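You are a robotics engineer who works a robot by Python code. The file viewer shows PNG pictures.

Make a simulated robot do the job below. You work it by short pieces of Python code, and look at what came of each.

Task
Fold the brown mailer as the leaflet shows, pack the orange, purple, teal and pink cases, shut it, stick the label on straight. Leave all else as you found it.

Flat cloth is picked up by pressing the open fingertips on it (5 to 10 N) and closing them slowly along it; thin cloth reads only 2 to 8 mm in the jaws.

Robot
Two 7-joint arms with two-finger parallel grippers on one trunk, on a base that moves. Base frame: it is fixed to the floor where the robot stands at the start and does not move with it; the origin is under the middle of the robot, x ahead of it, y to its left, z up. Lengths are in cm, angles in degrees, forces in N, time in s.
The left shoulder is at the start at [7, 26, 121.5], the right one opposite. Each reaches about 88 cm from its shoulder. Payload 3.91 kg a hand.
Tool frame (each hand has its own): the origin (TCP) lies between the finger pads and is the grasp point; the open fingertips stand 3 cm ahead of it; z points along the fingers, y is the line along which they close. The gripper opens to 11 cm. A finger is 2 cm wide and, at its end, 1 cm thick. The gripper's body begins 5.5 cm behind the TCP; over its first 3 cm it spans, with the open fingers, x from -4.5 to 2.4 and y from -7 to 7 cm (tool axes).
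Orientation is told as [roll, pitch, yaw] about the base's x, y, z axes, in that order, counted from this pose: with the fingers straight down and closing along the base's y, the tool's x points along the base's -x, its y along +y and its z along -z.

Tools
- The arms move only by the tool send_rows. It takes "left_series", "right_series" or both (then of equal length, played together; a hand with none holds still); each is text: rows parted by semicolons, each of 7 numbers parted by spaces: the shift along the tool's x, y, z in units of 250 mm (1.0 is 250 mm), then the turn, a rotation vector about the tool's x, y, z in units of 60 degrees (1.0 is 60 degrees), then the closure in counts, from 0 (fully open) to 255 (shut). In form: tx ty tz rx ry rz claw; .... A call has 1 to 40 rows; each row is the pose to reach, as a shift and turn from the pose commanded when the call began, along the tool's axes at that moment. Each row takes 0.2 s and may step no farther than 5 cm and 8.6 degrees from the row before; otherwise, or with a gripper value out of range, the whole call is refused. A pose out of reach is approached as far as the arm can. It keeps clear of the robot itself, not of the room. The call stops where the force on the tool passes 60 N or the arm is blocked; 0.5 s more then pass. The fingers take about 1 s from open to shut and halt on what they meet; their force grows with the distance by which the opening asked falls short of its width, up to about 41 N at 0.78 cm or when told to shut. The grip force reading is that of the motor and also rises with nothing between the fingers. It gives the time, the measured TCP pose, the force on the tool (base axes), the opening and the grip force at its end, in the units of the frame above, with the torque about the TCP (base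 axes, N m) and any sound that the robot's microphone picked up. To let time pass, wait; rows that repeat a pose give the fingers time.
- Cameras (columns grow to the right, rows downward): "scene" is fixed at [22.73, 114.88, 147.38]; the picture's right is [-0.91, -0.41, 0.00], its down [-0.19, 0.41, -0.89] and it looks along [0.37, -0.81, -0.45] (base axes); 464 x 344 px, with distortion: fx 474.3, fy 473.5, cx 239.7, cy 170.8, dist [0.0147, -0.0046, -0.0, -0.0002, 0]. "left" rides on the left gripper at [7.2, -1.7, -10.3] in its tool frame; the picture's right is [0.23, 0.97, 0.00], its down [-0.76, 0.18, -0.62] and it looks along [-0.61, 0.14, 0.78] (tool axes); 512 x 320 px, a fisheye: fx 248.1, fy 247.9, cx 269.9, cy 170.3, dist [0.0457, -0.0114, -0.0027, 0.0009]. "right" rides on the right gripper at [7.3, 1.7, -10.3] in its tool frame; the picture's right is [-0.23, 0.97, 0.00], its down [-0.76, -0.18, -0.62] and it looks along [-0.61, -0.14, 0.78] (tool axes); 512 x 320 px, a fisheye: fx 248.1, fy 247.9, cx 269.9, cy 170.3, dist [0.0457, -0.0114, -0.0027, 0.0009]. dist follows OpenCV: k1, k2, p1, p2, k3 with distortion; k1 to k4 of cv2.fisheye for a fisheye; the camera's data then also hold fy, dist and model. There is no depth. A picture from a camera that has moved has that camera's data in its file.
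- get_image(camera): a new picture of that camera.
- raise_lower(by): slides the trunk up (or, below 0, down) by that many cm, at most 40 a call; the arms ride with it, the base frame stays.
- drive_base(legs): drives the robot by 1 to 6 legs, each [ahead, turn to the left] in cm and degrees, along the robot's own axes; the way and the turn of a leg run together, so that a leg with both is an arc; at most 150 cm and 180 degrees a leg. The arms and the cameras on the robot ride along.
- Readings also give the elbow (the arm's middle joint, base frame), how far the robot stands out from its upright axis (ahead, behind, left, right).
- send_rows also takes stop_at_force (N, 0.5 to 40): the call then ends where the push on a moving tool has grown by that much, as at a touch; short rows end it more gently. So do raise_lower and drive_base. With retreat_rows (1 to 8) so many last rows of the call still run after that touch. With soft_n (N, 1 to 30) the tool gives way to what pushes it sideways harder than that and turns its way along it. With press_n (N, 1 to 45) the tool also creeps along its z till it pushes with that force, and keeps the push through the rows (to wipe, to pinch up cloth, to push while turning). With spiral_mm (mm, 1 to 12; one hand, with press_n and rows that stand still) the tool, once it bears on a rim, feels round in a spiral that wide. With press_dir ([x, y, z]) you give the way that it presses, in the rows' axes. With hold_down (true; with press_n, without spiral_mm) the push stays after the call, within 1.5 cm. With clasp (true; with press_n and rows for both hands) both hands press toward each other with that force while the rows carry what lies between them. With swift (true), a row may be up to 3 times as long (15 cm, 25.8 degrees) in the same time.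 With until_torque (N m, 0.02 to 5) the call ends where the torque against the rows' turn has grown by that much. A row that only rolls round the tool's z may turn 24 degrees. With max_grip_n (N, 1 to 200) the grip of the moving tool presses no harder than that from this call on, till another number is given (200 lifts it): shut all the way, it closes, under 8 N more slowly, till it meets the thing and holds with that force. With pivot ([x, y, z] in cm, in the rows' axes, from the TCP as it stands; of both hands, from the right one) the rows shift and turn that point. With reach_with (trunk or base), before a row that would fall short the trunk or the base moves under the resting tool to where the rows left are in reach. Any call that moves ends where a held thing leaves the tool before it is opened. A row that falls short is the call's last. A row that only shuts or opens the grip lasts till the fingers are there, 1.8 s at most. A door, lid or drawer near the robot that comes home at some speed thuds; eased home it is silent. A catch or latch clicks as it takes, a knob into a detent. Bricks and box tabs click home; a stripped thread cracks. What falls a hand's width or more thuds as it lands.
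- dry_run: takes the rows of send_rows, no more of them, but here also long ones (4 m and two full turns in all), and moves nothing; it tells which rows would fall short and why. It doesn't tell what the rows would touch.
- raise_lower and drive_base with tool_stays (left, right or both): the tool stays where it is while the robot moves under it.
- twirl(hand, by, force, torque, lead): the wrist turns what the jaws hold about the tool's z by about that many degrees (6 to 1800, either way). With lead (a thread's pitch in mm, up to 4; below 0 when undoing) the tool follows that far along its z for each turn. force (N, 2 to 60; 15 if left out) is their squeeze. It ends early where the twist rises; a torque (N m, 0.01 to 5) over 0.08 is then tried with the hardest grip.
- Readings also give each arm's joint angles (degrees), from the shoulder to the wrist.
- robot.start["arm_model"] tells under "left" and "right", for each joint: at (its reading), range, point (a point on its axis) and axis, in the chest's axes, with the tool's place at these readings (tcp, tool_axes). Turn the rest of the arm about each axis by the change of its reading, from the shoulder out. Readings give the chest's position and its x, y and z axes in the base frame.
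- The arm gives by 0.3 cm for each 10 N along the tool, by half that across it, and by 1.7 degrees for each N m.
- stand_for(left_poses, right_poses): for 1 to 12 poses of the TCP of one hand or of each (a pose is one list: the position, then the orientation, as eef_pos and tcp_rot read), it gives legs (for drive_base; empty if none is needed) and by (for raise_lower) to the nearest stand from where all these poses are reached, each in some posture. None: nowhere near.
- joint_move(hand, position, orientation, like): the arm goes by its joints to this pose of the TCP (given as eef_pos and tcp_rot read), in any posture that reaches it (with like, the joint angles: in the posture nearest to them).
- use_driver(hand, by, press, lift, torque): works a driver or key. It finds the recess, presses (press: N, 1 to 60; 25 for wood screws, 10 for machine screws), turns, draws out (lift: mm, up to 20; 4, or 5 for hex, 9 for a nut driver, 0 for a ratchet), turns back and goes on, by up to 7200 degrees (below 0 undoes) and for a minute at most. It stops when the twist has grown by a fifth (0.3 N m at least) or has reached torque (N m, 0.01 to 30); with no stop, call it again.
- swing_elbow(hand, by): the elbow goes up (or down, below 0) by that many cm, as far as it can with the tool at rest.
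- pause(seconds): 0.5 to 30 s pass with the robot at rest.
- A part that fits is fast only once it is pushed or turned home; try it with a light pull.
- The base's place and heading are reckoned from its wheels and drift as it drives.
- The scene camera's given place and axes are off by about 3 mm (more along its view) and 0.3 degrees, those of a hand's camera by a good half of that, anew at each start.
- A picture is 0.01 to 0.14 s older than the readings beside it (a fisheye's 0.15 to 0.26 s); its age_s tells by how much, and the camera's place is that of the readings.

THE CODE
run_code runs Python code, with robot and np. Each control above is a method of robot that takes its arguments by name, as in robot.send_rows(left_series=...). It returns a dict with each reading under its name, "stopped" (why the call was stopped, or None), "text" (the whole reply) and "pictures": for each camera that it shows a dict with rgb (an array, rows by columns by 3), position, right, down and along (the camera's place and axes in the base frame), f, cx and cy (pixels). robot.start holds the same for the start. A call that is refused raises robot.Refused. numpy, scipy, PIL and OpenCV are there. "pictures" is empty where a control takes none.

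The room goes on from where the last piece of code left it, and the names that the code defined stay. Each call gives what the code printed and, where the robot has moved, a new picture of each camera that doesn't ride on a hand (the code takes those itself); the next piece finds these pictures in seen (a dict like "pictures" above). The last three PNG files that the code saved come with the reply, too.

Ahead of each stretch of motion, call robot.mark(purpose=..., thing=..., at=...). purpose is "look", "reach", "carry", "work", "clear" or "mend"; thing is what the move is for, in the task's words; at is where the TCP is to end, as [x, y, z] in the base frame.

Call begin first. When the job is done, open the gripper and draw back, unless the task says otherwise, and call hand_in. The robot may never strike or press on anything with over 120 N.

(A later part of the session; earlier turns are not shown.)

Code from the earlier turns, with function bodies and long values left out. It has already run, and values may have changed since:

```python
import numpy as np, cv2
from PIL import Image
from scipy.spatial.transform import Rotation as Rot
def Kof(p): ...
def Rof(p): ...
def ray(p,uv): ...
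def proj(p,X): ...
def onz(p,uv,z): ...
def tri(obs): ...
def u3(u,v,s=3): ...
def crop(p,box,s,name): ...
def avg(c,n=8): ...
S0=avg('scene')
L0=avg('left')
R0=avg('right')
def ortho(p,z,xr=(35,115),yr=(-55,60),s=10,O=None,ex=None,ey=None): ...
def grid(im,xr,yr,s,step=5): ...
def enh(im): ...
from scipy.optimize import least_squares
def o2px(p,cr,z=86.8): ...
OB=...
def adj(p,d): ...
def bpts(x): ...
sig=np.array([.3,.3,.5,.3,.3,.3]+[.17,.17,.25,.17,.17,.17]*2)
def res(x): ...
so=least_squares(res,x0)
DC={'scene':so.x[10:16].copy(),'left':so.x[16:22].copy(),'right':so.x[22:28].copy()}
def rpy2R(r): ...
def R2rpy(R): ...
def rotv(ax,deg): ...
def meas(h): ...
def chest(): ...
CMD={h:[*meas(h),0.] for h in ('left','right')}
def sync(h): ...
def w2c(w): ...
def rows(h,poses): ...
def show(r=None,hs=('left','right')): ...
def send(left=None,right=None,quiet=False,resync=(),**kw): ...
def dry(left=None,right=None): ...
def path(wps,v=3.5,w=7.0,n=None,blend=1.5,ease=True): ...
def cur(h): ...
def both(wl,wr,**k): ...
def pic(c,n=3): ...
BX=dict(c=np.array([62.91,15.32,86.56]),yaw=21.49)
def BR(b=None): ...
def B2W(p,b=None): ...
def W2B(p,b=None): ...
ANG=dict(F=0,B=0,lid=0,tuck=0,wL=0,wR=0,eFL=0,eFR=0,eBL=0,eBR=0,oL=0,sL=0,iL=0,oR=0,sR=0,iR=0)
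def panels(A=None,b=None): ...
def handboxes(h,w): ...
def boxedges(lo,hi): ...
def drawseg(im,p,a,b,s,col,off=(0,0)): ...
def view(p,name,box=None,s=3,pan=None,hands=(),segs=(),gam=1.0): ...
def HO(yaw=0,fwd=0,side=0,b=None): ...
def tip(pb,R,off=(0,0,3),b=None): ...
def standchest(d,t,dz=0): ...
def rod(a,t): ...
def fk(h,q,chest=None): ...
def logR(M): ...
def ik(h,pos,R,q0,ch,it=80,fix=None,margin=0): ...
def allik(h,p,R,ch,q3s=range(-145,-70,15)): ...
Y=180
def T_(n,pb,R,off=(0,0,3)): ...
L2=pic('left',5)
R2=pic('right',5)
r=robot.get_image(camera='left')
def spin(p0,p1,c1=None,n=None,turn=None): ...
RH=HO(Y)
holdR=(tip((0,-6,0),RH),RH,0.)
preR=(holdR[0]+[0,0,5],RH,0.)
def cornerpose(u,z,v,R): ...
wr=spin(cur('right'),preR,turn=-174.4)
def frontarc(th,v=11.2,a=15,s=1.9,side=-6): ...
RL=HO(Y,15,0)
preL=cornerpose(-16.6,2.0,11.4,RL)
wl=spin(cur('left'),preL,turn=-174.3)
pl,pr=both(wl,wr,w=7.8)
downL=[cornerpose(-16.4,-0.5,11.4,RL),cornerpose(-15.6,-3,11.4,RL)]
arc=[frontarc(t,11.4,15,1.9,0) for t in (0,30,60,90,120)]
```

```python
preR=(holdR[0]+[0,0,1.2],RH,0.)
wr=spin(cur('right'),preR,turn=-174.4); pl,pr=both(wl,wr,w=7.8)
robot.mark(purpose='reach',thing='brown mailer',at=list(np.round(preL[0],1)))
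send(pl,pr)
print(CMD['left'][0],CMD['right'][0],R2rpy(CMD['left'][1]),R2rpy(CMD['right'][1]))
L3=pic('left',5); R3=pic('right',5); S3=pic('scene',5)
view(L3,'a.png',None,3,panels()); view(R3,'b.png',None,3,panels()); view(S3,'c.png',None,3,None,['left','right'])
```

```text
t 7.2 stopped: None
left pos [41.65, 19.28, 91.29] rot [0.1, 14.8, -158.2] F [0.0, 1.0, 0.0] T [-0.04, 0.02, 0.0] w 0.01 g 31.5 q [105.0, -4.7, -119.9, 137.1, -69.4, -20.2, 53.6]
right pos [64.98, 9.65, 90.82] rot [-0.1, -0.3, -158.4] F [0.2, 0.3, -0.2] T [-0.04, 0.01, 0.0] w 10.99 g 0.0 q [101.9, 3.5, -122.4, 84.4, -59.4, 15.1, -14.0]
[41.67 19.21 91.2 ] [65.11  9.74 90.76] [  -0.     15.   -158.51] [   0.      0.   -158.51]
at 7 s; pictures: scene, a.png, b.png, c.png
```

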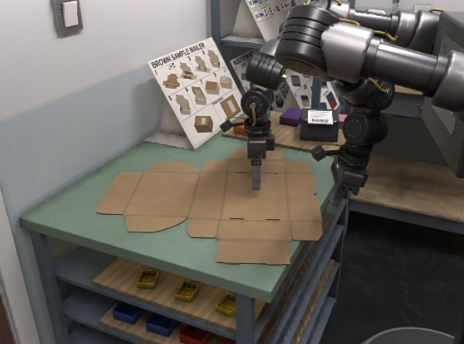

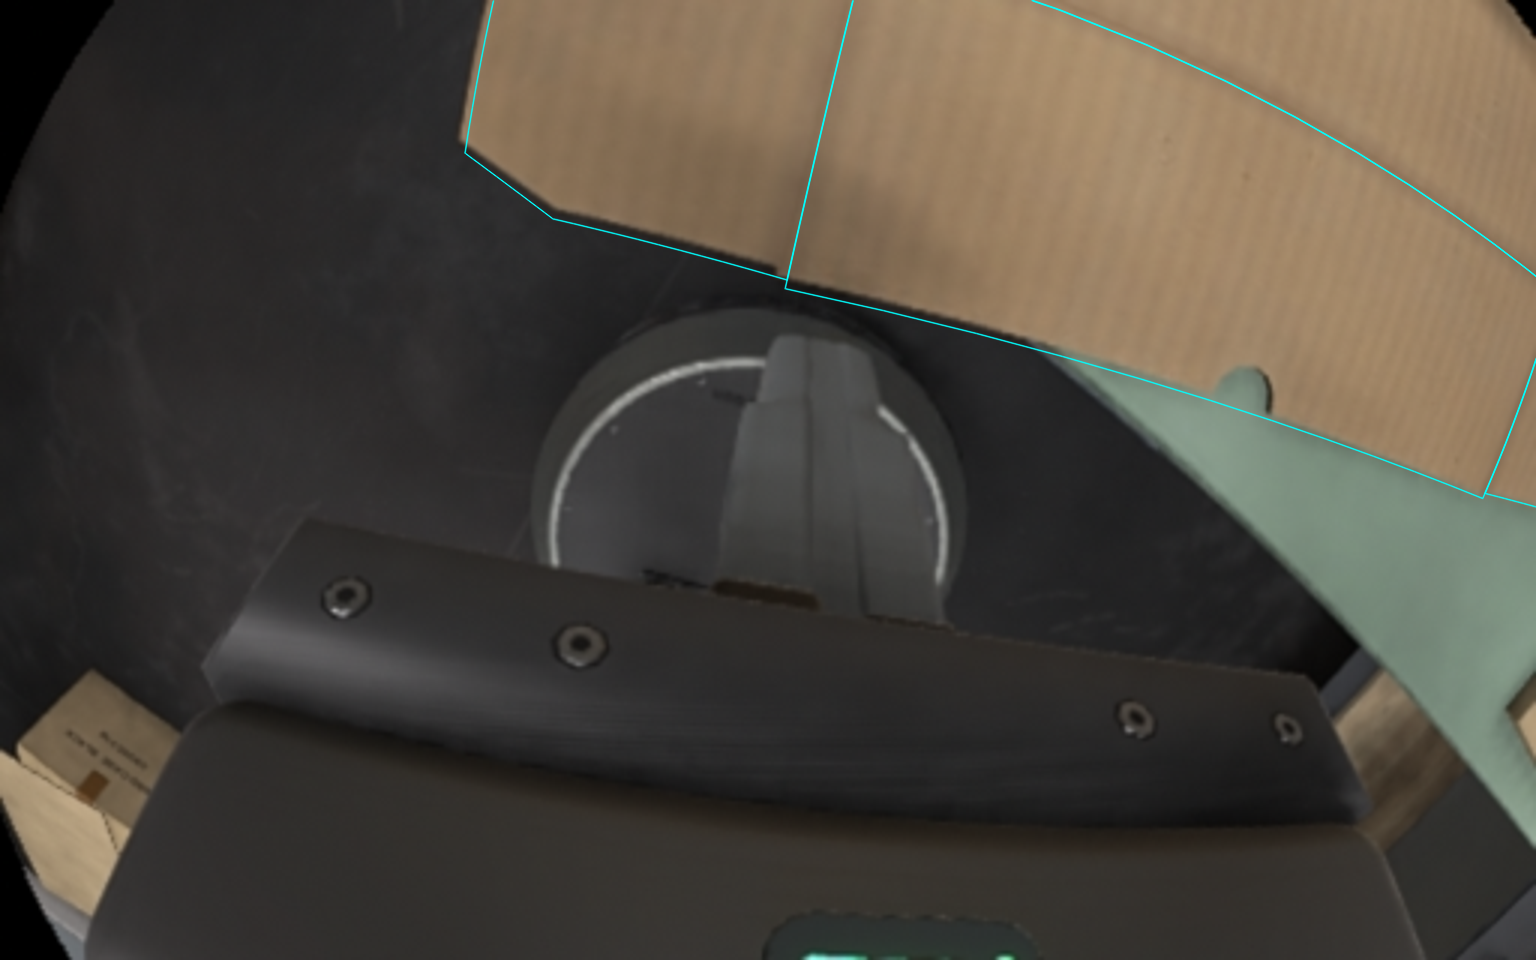

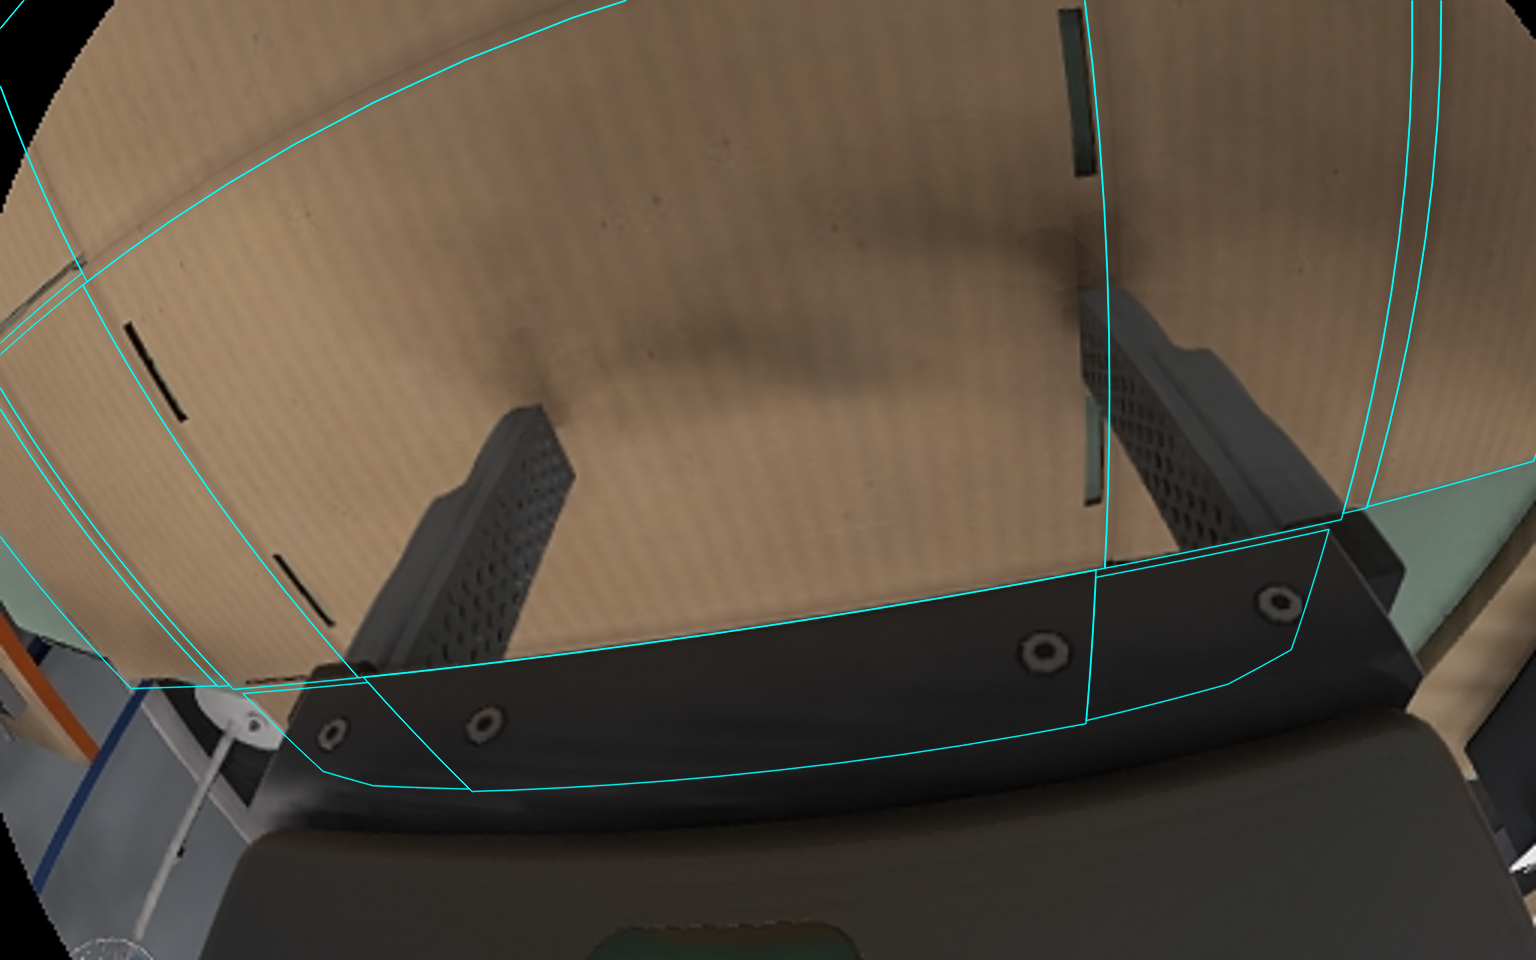

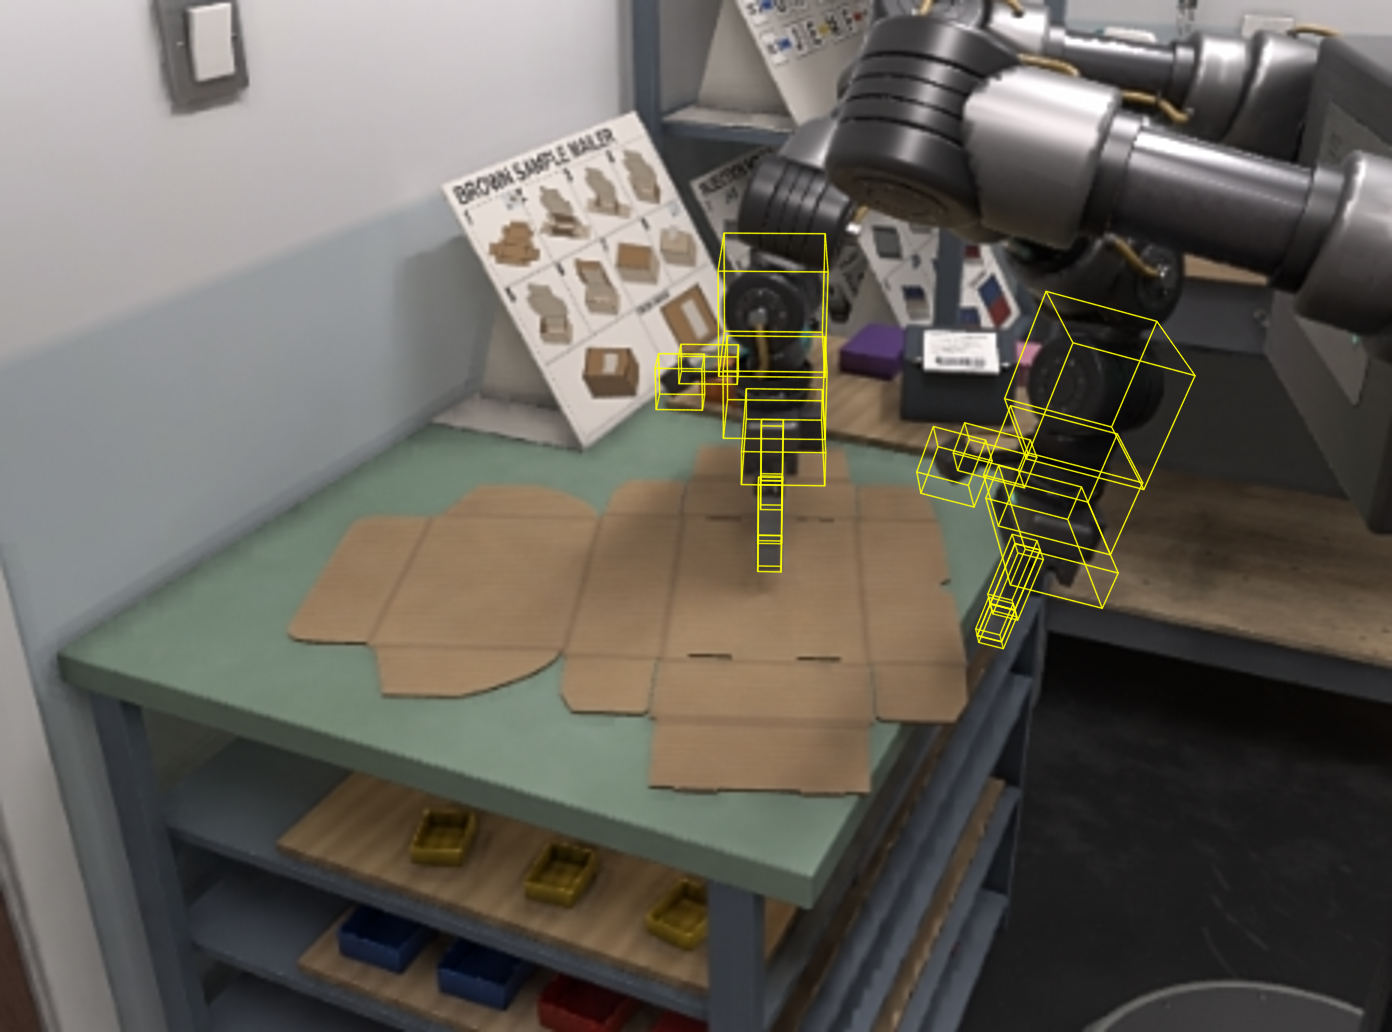

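```python
robot.mark(purpose='work',thing='brown mailer',at=list(np.round(holdR[0],1)))
pp=(holdR[0]+[0,0,.6],RH,0.)
r=send(None,[pp]*5,press_n=15,hold_down=True,resync=['right']); print(r['text'])
R4=pic('right',5)
view(R4,'b.png',None,3,panels());
```

```text
t 8.4 stopped: None
right pos [64.99, 9.75, 89.28] rot [0.0, 0.2, -158.3] F [1.6, -1.3, 14.6] T [-0.05, -0.02, 0.06] w 10.99 g 0.0 q [100.2, 3.0, -123.1, 83.3, -58.6, 13.5, -14.6]
t: 8.4
left_eef_pos: [41.61, 19.1, 91.1]
left_tcp_rot: [0.0, 14.9, -158.3]
left_ft_force: [0.4, 0.9, 1.3]
left_mean force: [0.05, 0.16, 0.07]
left_torque: [-0.03, -0.01, 0.0]
left_gripper_width: 0.01
left_gripper_force: 31.8
left_joint angles: [104.8, -4.8, -120.0, 137.0, -69.4, -20.3, 53.5]
left_elbow: [46.3, 32.97, 129.6]
right_eef_pos: [64.99, 9.75, 89.28]
right_tcp_rot: [0.0, 0.2, -158.3]
right_ft_force: [1.6, -1.3, 14.6]
right_mean force: [0.87, -0.37, 10.05]
right_still pressing with: 15
right_torque: [-0.05, -0.02, 0.06]
right_gripper_width: 10.99
right_gripper_force: 0.0
right_joint angles: [100.2, 3.0, -123.1, 83.3, -58.6, 13.5, -14.6]
right_elbow: [59.92, -10.8, 126.82]
right joints allow a turn about the tool's z of: [190.0, -170.0]
trunk travel left (down, up): [-72.5, 21.5]
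robot x, y, heading: [10.23, 1.78, 16.1]
stands out: [65.4, 28.4, 32.3, 33.3]
chest position: [9.85, 1.37, 121.73]
chest axes: [[0.9619, 0.2734, 0.001], [-0.2734, 0.9619, 0.0], [-0.001, -0.0003, 1.0]]
at 8 s; pictures: scene, b.png
```

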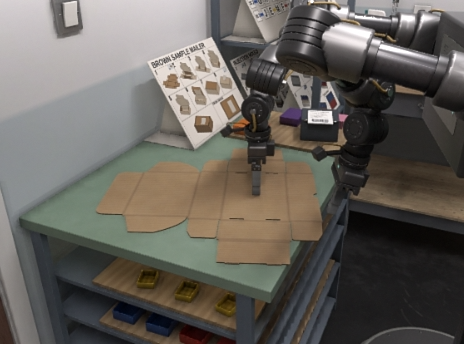

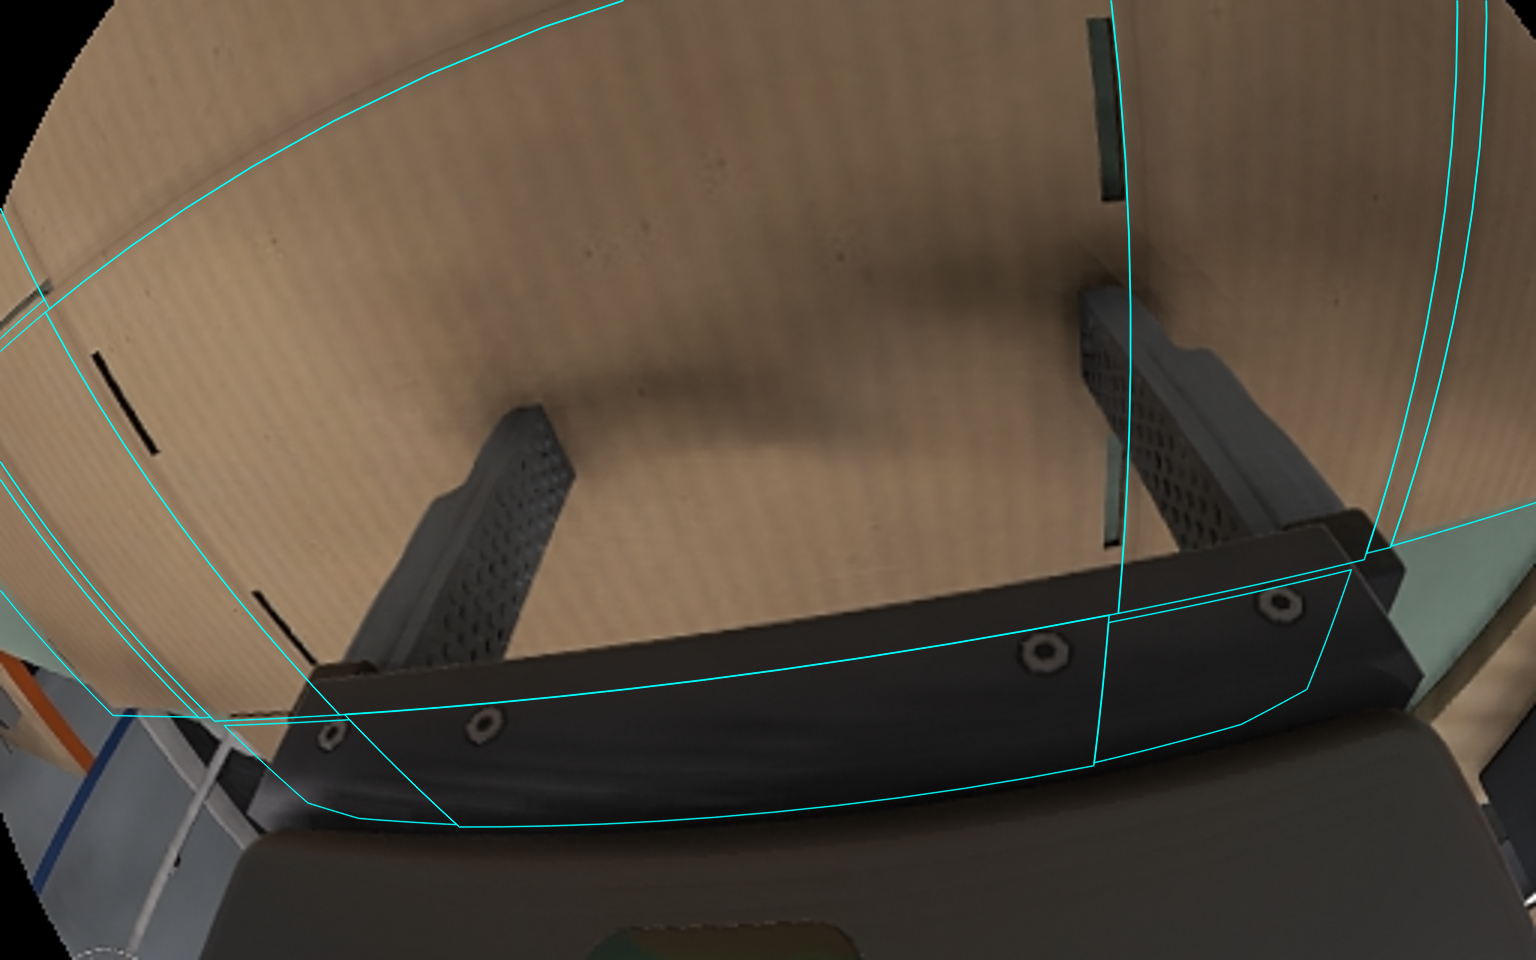

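```python
def raw(p,c):  # undo adj
    d=DC[c]; q=dict(p); Rm=Rot.from_rotvec(np.radians(d[3:6])).as_matrix().T@Rof(p); q['position']=p['position']-Rm.T@d[:3]; q['right'],q['down'],q['along']=Rm; return q
def ob(p,xr,yr,s=25,z=0):
    B=BR(); return grid(enh(ortho(p,BX['c'][2]+z,xr,yr,s,np.r_[BX['c'][:2],0],B[:,0],B[:,1])),xr,yr,s,2)
xr=(-18,12);yr=(-30,30)
Image.fromarray(np.vstack([ob(R2,xr,yr),ob(R3,xr,yr)])).save('a.png')
Image.fromarray(np.vstack([ob(L2,xr,yr),ob(L3,xr,yr)])).save('b.png')
```

```text
at 8 s; pictures: a.png, b.png
```

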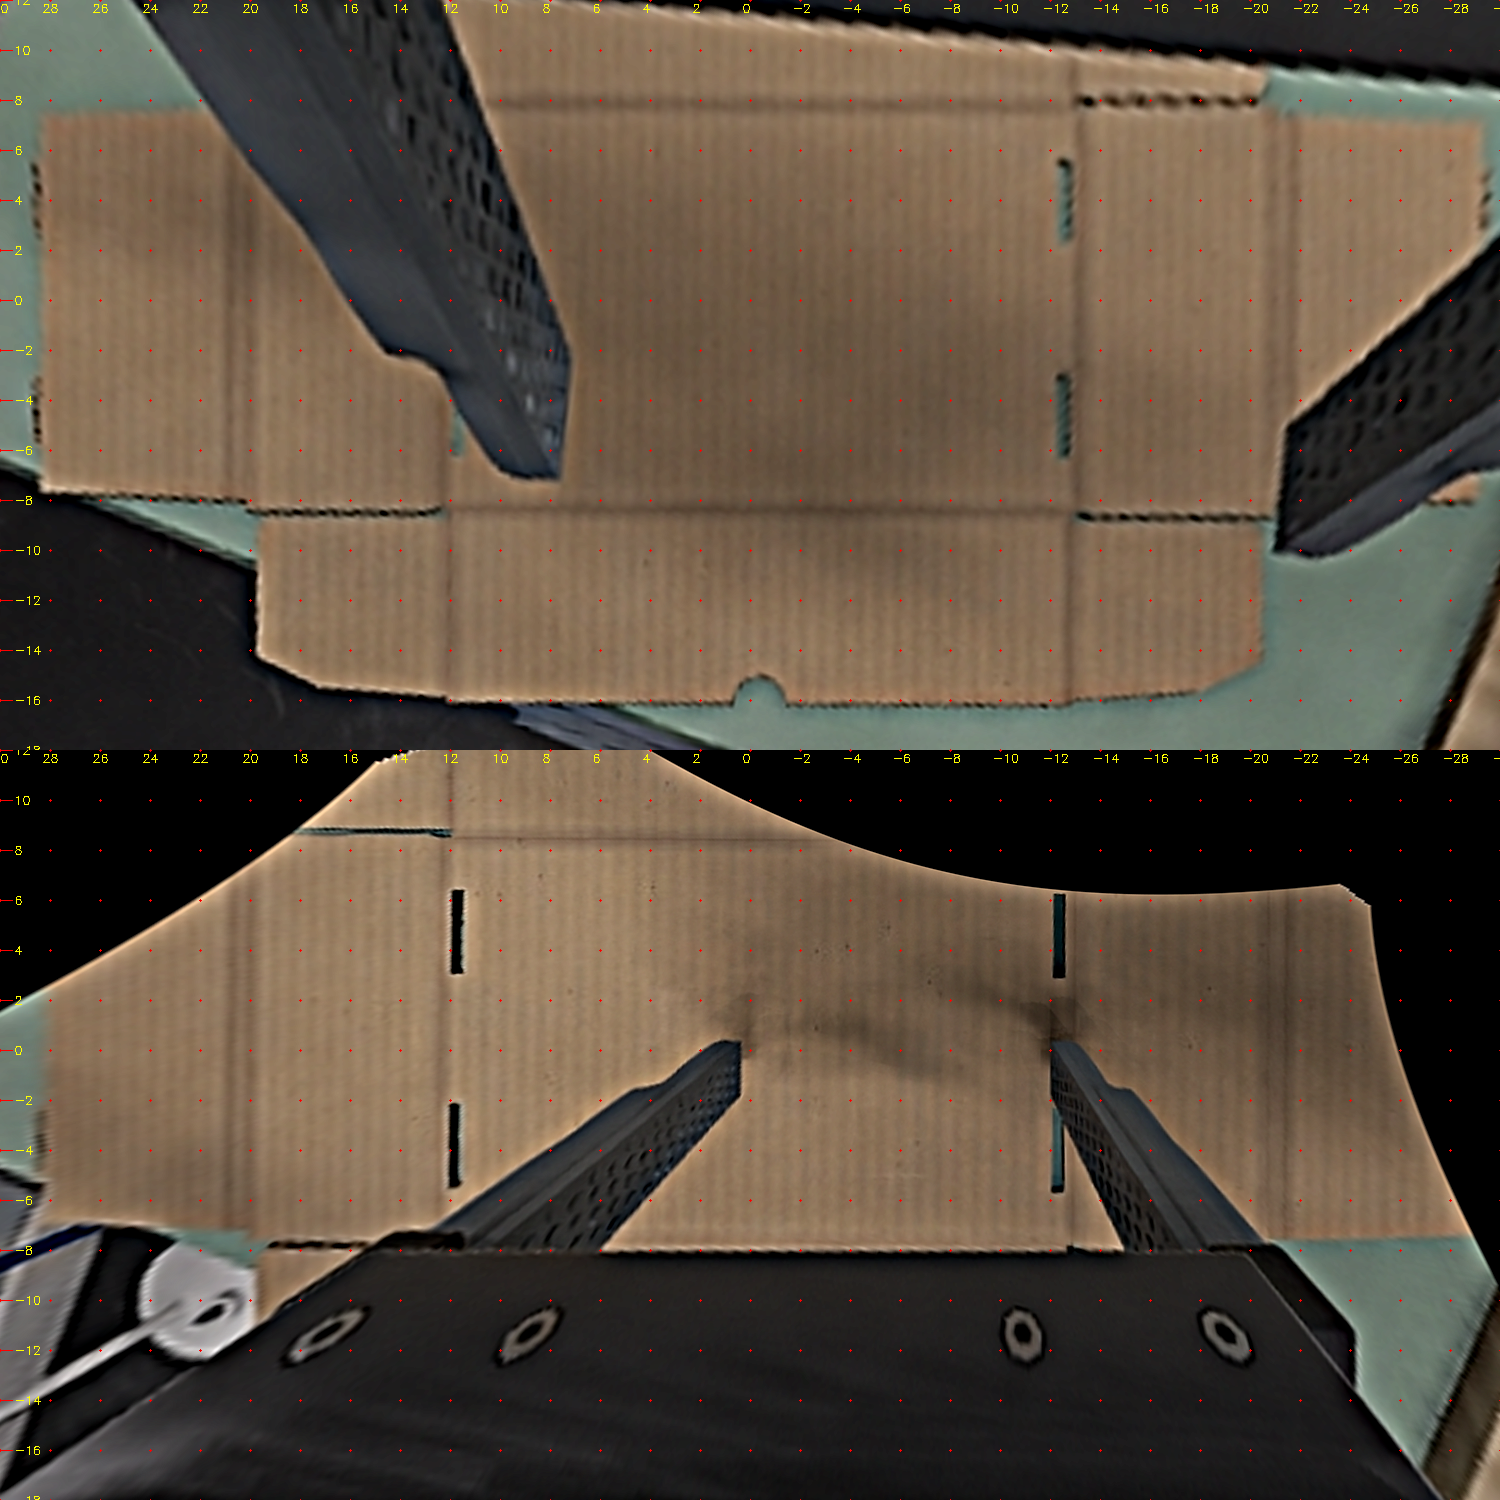

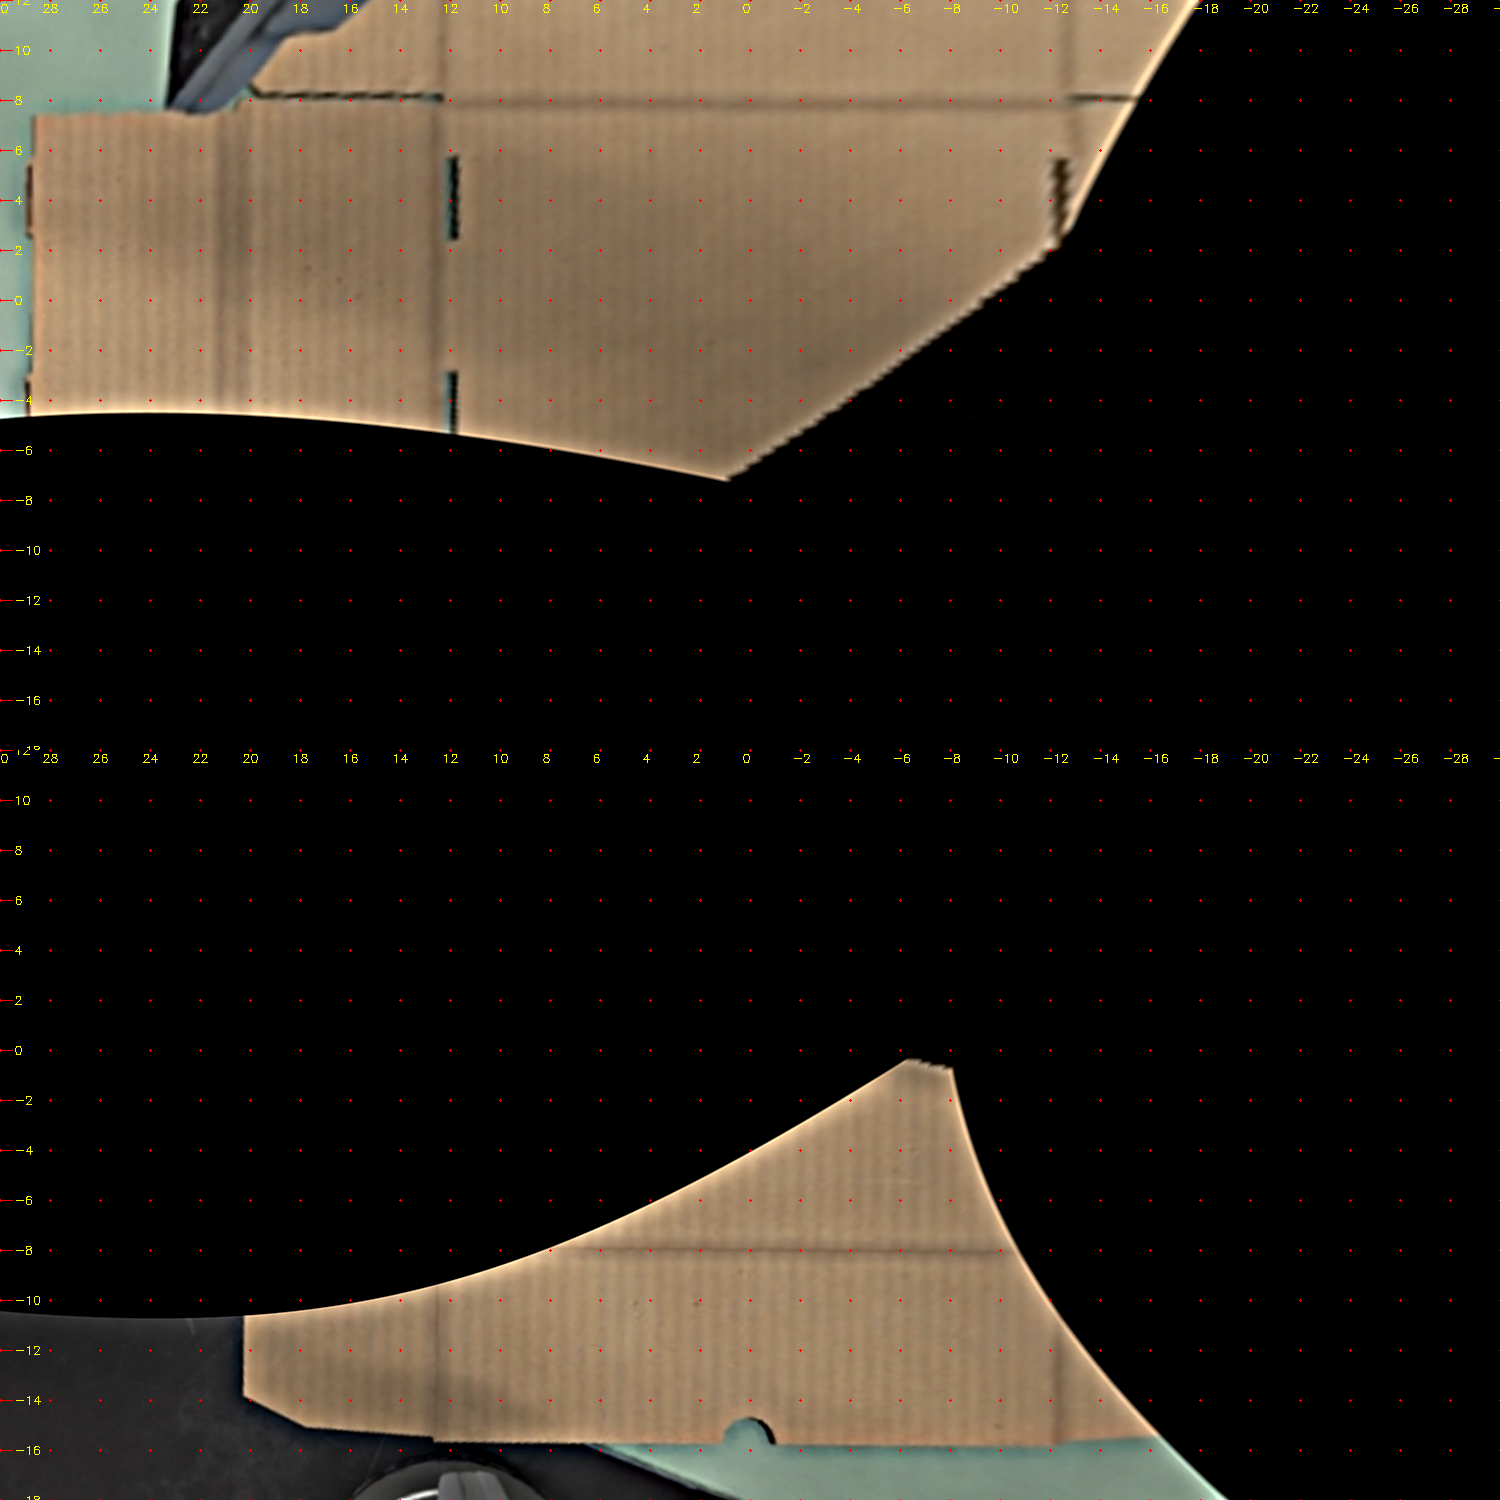

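```python
def opx(p,c,r): return proj(p,B2W([12-r/25,30-c/25,0]))
fR2={'sRB':(1065,200),'sRF':(1064,415),'BR':(1077,105),'FR':(1078,513),'FL':(444,509),'fLB':(41,115),'fLF':(41,488),'fRB':(1482,121),'notch':(760,704),'eFL':(257,655),'eFR':(1264,660),'wFL':(450,701),'wFR':(1071,704)}
fR3={'sLB':(457,931.5-750),'sLF':(454.5,1145.5-750),'sRB':(1059.5,936-750),'sRF':(1057.5,1152-750),'BL':(445,837-750),'fLF':(45,1225-750)}
fL2={'sLB':(452,198),'sRB':(1061,201),'BL':(438,102),'BR':(1074,105),'fLB':(33,117)}
fL3={'notch':(749,1443-750),'eFL':(244,1396-750),'wFL':(434,1441-750),'wFR':(1058,1445-750)}
OB2=[('scene',0,S0,OB[0][1]),('left',0,L0,OB[1][1]),('right',0,R0,OB[2][1])]
for c,p,f in (('right',R2,fR2),('right',R3,fR3),('left',L2,fL2),('left',L3,fL3)):
    OB2.append((c,1,raw(p,c),{k:opx(p,*v) for k,v in f.items()}))
def bpts2(x):
    B=bpts(x[:10]); b=dict(c=x[:3],yaw=x[3]); ul,we,eu,ev=x[10:14]
    for k,(u,v) in {'notch':(-ul,0),'wFL':(-ul,we),'wFR':(-ul,-we),'eFL':(-eu,ev),'eFR':(-eu,-ev)}.items(): B[k]=B2W([u,v,0],b)
    return B
def odo(X,o): return rotv([0,0,1],o[2])@(X-[10,2,0])+[10+o[0],2+o[1],0]   # start frame -> frame reported after the drive
ci={'scene':0,'left':1,'right':2}
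def res2(x):
    B=bpts2(x[:14]); o=x[14:17]; r=[]
    for c,dr,p,obs in OB2:
        q=adj(p,x[17+6*ci[c]:23+6*ci[c]])
        for k,uv in obs.items(): r+=list((proj(q,odo(B[k],o) if dr else B[k])-uv)/0.4)
    return np.r_[r,x[17:]/sig,o/[.3,.3,.3],(x[2]-86.3)/.08]
so2=least_squares(res2,np.r_[so.x[:10],15.9,12.45,14.1,20.2,0,0,0,so.x[10:]])
sd=np.sqrt(np.diag(np.linalg.inv(so2.jac.T@so2.jac)))
print(so2.x[:17]); print(sd[:17]); print(so2.x[17:].reshape(3,6)); print(np.sqrt(np.mean(so2.fun[:-22]**2))*.4)
```

```text
[63.26 15.5  86.29 21.57  8.2  12.77  4.35 12.25  7.54 29.04 15.96 12.59 14.16 20.29 -0.26 -0.16 -0.29]
[0.04 0.03 0.07 0.08 0.02 0.02 0.01 0.02 0.02 0.03 0.04 0.03 0.05 0.04 0.04 0.07 0.07]
[[-0.07  0.35 -0.66  0.17 -0.17 -0.16]
 [ 0.15  0.23  0.11  0.04  0.06  0.07]
 [ 0.19  0.07  0.18  0.   -0.01  0.23]]
0.33679656636398514
at 8 s; pictures: none, as the robot has not moved
```

```python
ODO=so2.x[14:17].copy()
DC={c:so2.x[17+6*i:23+6*i].copy() for c,i in ci.items()}
def fixp(p,c):
    q=adj(p,DC[c])
    if c=='scene':
        Rz=rotv([0,0,1],ODO[2]); q['position']=odo(q['position'],ODO)
        for k in ('right','down','along'): q[k]=Rz@q[k]
    return q
def pic(c,n=3): return fixp(avg(c,n),c)
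BX=dict(c=odo(so2.x[:3],ODO),yaw=so2.x[3]+ODO[2]); print(BX)
D2,W2,HH=8.2,12.77,7.77
def panels(A=None,b=None):
    A={**ANG,**(A or {})}; out={}
    def T(p,ax,a):
        M=np.eye(4); R=rotv(ax,a); M[:3,:3]=R; p=np.array(p,float); M[:3,3]=p-R@p; return M
    def put(n,M,poly): q=np.array([[u,v,0,1] for u,v in poly])@M.T; out[n]=B2W(q[:,:3],b)
    put('base',np.eye(4),[(-D2,-W2),(D2,-W2),(D2,W2),(-D2,W2)])
    we=12.55; wl=11.95; ul=D2+HH; ut=ul+16.1
    MF=T([-D2,0,0],[0,1,0],A['F']); MB=T([D2,0,0],[0,-1,0],A['B'])
    put('F',MF,[(-D2,-we),(-D2,we),(-ul,we),(-ul,-we)]); put('B',MB,[(D2,-we),(D2,we),(ul,we),(ul,-we)])
    ML=MB@T([ul,0,0],[0,-1,0],A['lid']); put('lid',ML,[(ul,-wl),(ul,wl),(ut,wl),(ut,-wl)])
    MT=ML@T([ut,0,0],[0,-1,0],A['tuck']); put('tuck',MT,[(ut,-11.5),(ut,11.5),(ut+5.9,11.35),(ut+7.2,10),(ut+7.2,-10),(ut+5.9,-11.35)])
    for s,n in ((1,'L'),(-1,'R')):
        for e,M,m in ((-1,MF,'F'),(1,MB,'B')):
            put('e'+m+n,M@T([0,s*we,0],[s,0,0],A['e'+m+n]),[(e*u,s*v) for u,v in [(8.5,we),(8.5,20.29),(14.15,20.29),(15.35,17.8),(15.8,we)]])
        put('w'+n,ML@T([0,s*wl,0],[s,0,0],A['w'+n]),[(u,s*v) for u,v in [(ul+.2,wl),(ul+.7,13.8),(ul+2.2,15.8),(ul+4.4,17.7),(ul+6.6,18.8),(ul+12.9,18.8),(ut-.8,wl)]])
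        MO=T([0,s*W2,0],[s,0,0],A['o'+n]); v1=W2+HH; v2=v1+.85; v3=29.04
        put('o'+n,MO,[(-D2,s*W2),(D2,s*W2),(D2,s*v1),(-D2,s*v1)])
        MS=MO@T([0,s*v1,0],[s,0,0],A['s'+n]); put('s'+n,MS,[(-7.9,s*v1),(7.9,s*v1),(7.9,s*v2),(-7.9,s*v2)])
        MI=MS@T([0,s*v2,0],[s,0,0],A['i'+n]); put('i'+n,MI,[(-7.85,s*v2),(7.85,s*v2),(7.54,s*v3),(-7.54,s*v3)])
    return out
def frontarc(th,v=11.4,a=15,s=1.9,side=0):
    t=np.radians(th); d=np.array([-np.cos(t),np.sin(t)]); n=np.array([-np.sin(t),-np.cos(t)]); H=np.array([-D2,0]); aa=np.radians(a)
    if th<=90-a: C=H+HH*d+.2*n-s*np.array([-np.sin(aa),np.cos(aa)])
    else: C=H+(HH-s)*d+.2*n
    return cornerpose(C[0],C[1],v,HO(Y,a,side))
RL=HO(Y,15)
p1=path([cur('left'),cornerpose(-16.5,-0.5,11.4,RL),cornerpose(-16.0,-2.8,11.4,RL)],v=2,blend=.5)
p2=[cornerpose(-15.7,-2.75,11.4,RL)]+[frontarc(t,s=s) for t,s in zip(np.arange(0,101,6.25),np.r_[np.linspace(2.0,1.7,4),np.linspace(1.7,2.0,13)])]
dry(p1+p2)
robot.mark(purpose='work',thing='brown mailer, front wall',at=list(np.round(p2[-1][0],1)))
r=send(p1+p2,None); print(r['text'])
S4=pic('scene'); L4=pic('left'); R4=pic('right')
view(S4,'a.png',(150,100,400,290),5,panels(dict(F=100))); view(L4,'b.png',None,3,panels(dict(F=100)));
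```

```text
{'c': array([63.07, 15.07, 86.29]), 'yaw': np.float64(21.27651170321638)}
every row is in reach
t 14.0 stopped: None
left pos [50.49, 22.33, 94.83] rot [0.0, 14.9, -158.3] F [0.7, -0.7, 0.4] T [-0.03, -0.02, -0.04] w 0.01 g 32.1 q [108.8, 6.8, -117.2, 122.9, -66.4, -10.1, 28.5]
t: 14.0
left_eef_pos: [50.49, 22.33, 94.83]
left_tcp_rot: [0.0, 14.9, -158.3]
left_ft_force: [0.7, -0.7, 0.4]
left_torque: [-0.03, -0.02, -0.04]
left_gripper_width: 0.01
left_gripper_force: 32.1
left_joint angles: [108.8, 6.8, -117.2, 122.9, -66.4, -10.1, 28.5]
left_elbow: [44.01, 40.06, 132.57]
right_eef_pos: [65.33, 9.8, 89.25]
right_tcp_rot: [-0.1, 0.2, -158.8]
right_ft_force: [0.6, 0.6, 14.3]
right_still pressing with: 15
right_torque: [-0.05, 0.05, -0.21]
right_gripper_width: 10.98
right_gripper_force: 0.1
right_joint angles: [100.3, 3.0, -122.9, 83.2, -58.8, 13.7, -14.3]
right_elbow: [59.65, -10.97, 126.48]
left joints allow a turn about the tool's z of: [200.0, -140.0]
trunk travel left (down, up): [-72.5, 21.5]
robot x, y, heading: [10.23, 1.78, 16.1]
stands out: [65.4, 28.4, 35.8, 33.2]
chest position: [10.0, 1.45, 121.6]
chest axes: [[0.9619, 0.2735, 0.0012], [-0.2735, 0.9619, -0.0003], [-0.0012, 0.0, 1.0]]
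at 14 s; pictures: scene, a.png, b.png
```

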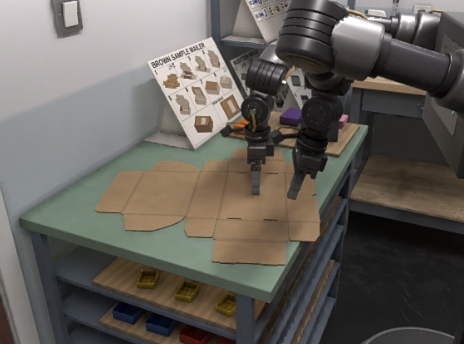

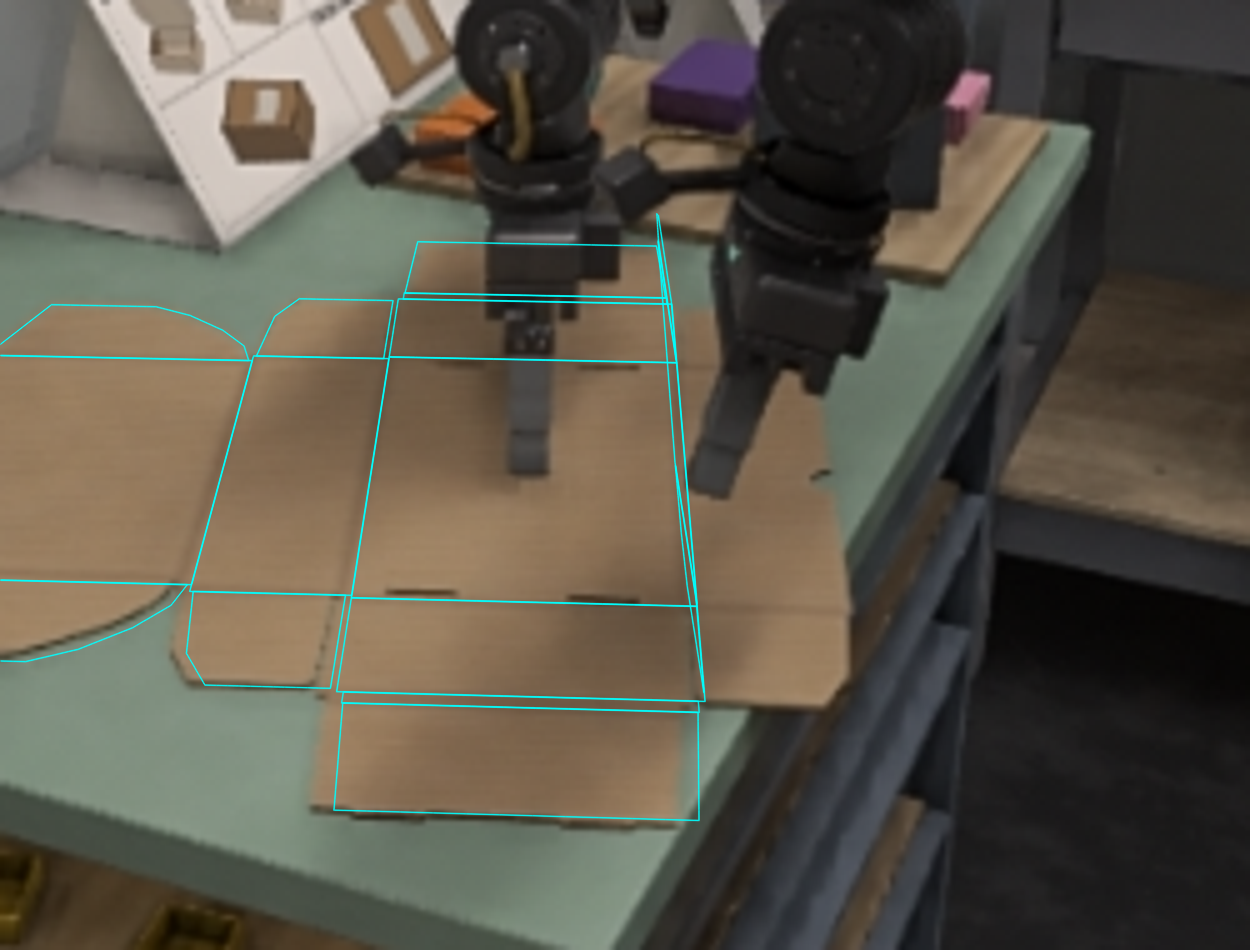

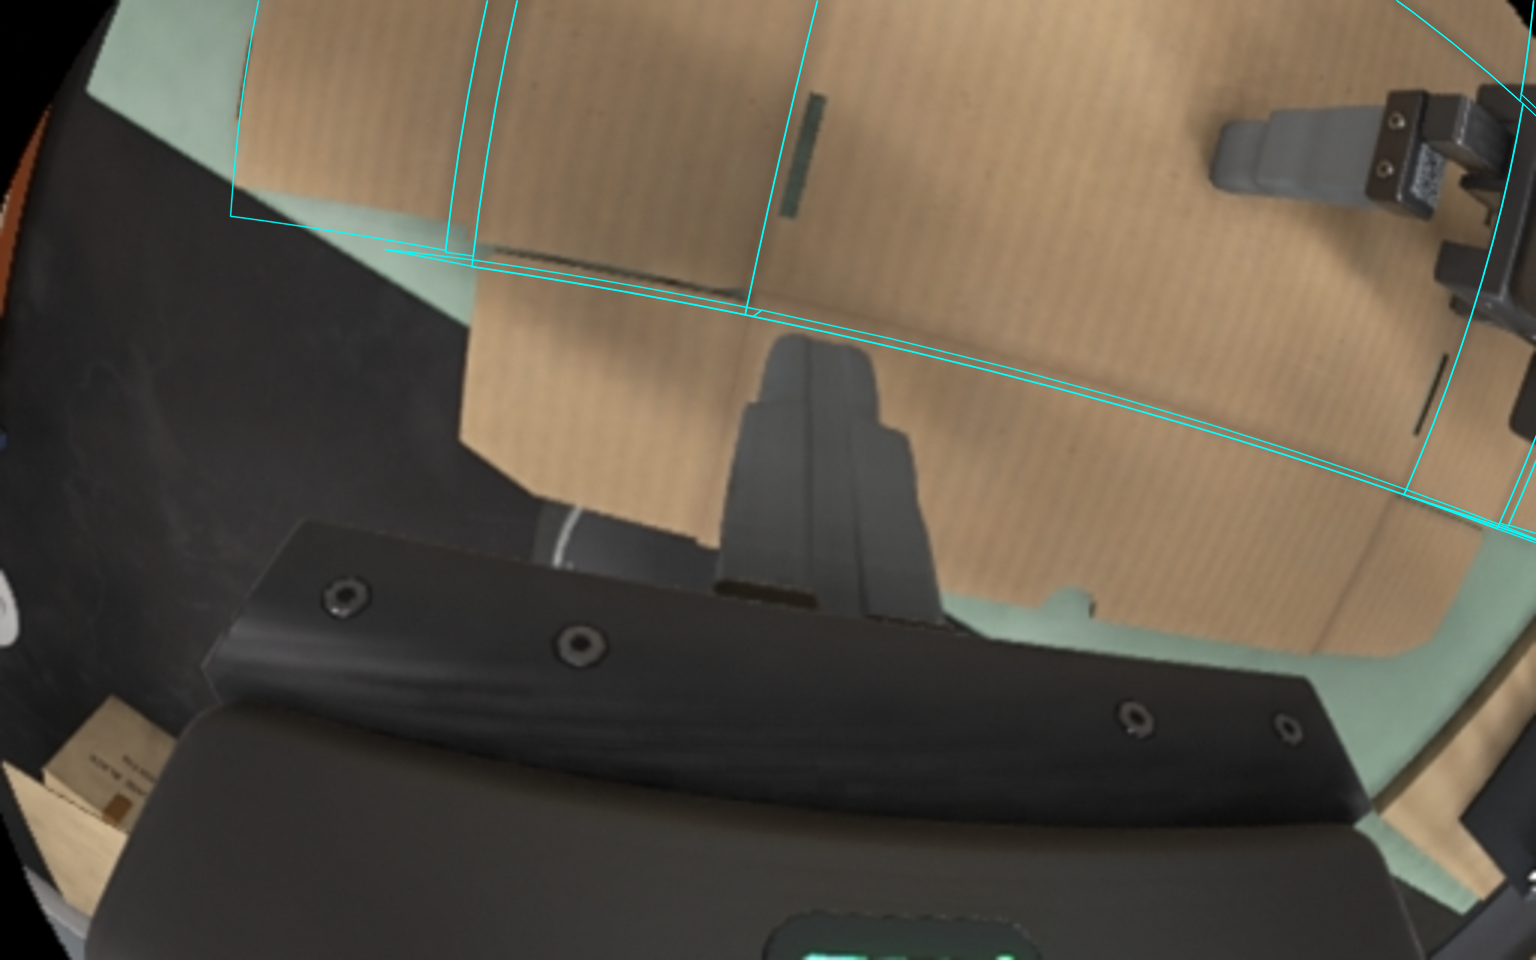

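```python
xr=(-18,12);yr=(-30,30)
Image.fromarray(np.vstack([ob(L4,xr,yr),ob(R4,xr,yr)])).save('a.png')
Image.fromarray(ob(S4,(-18,42),(-32,32),20)).save('b.png')
```

```text
at 14 s; pictures: a.png, b.png
```

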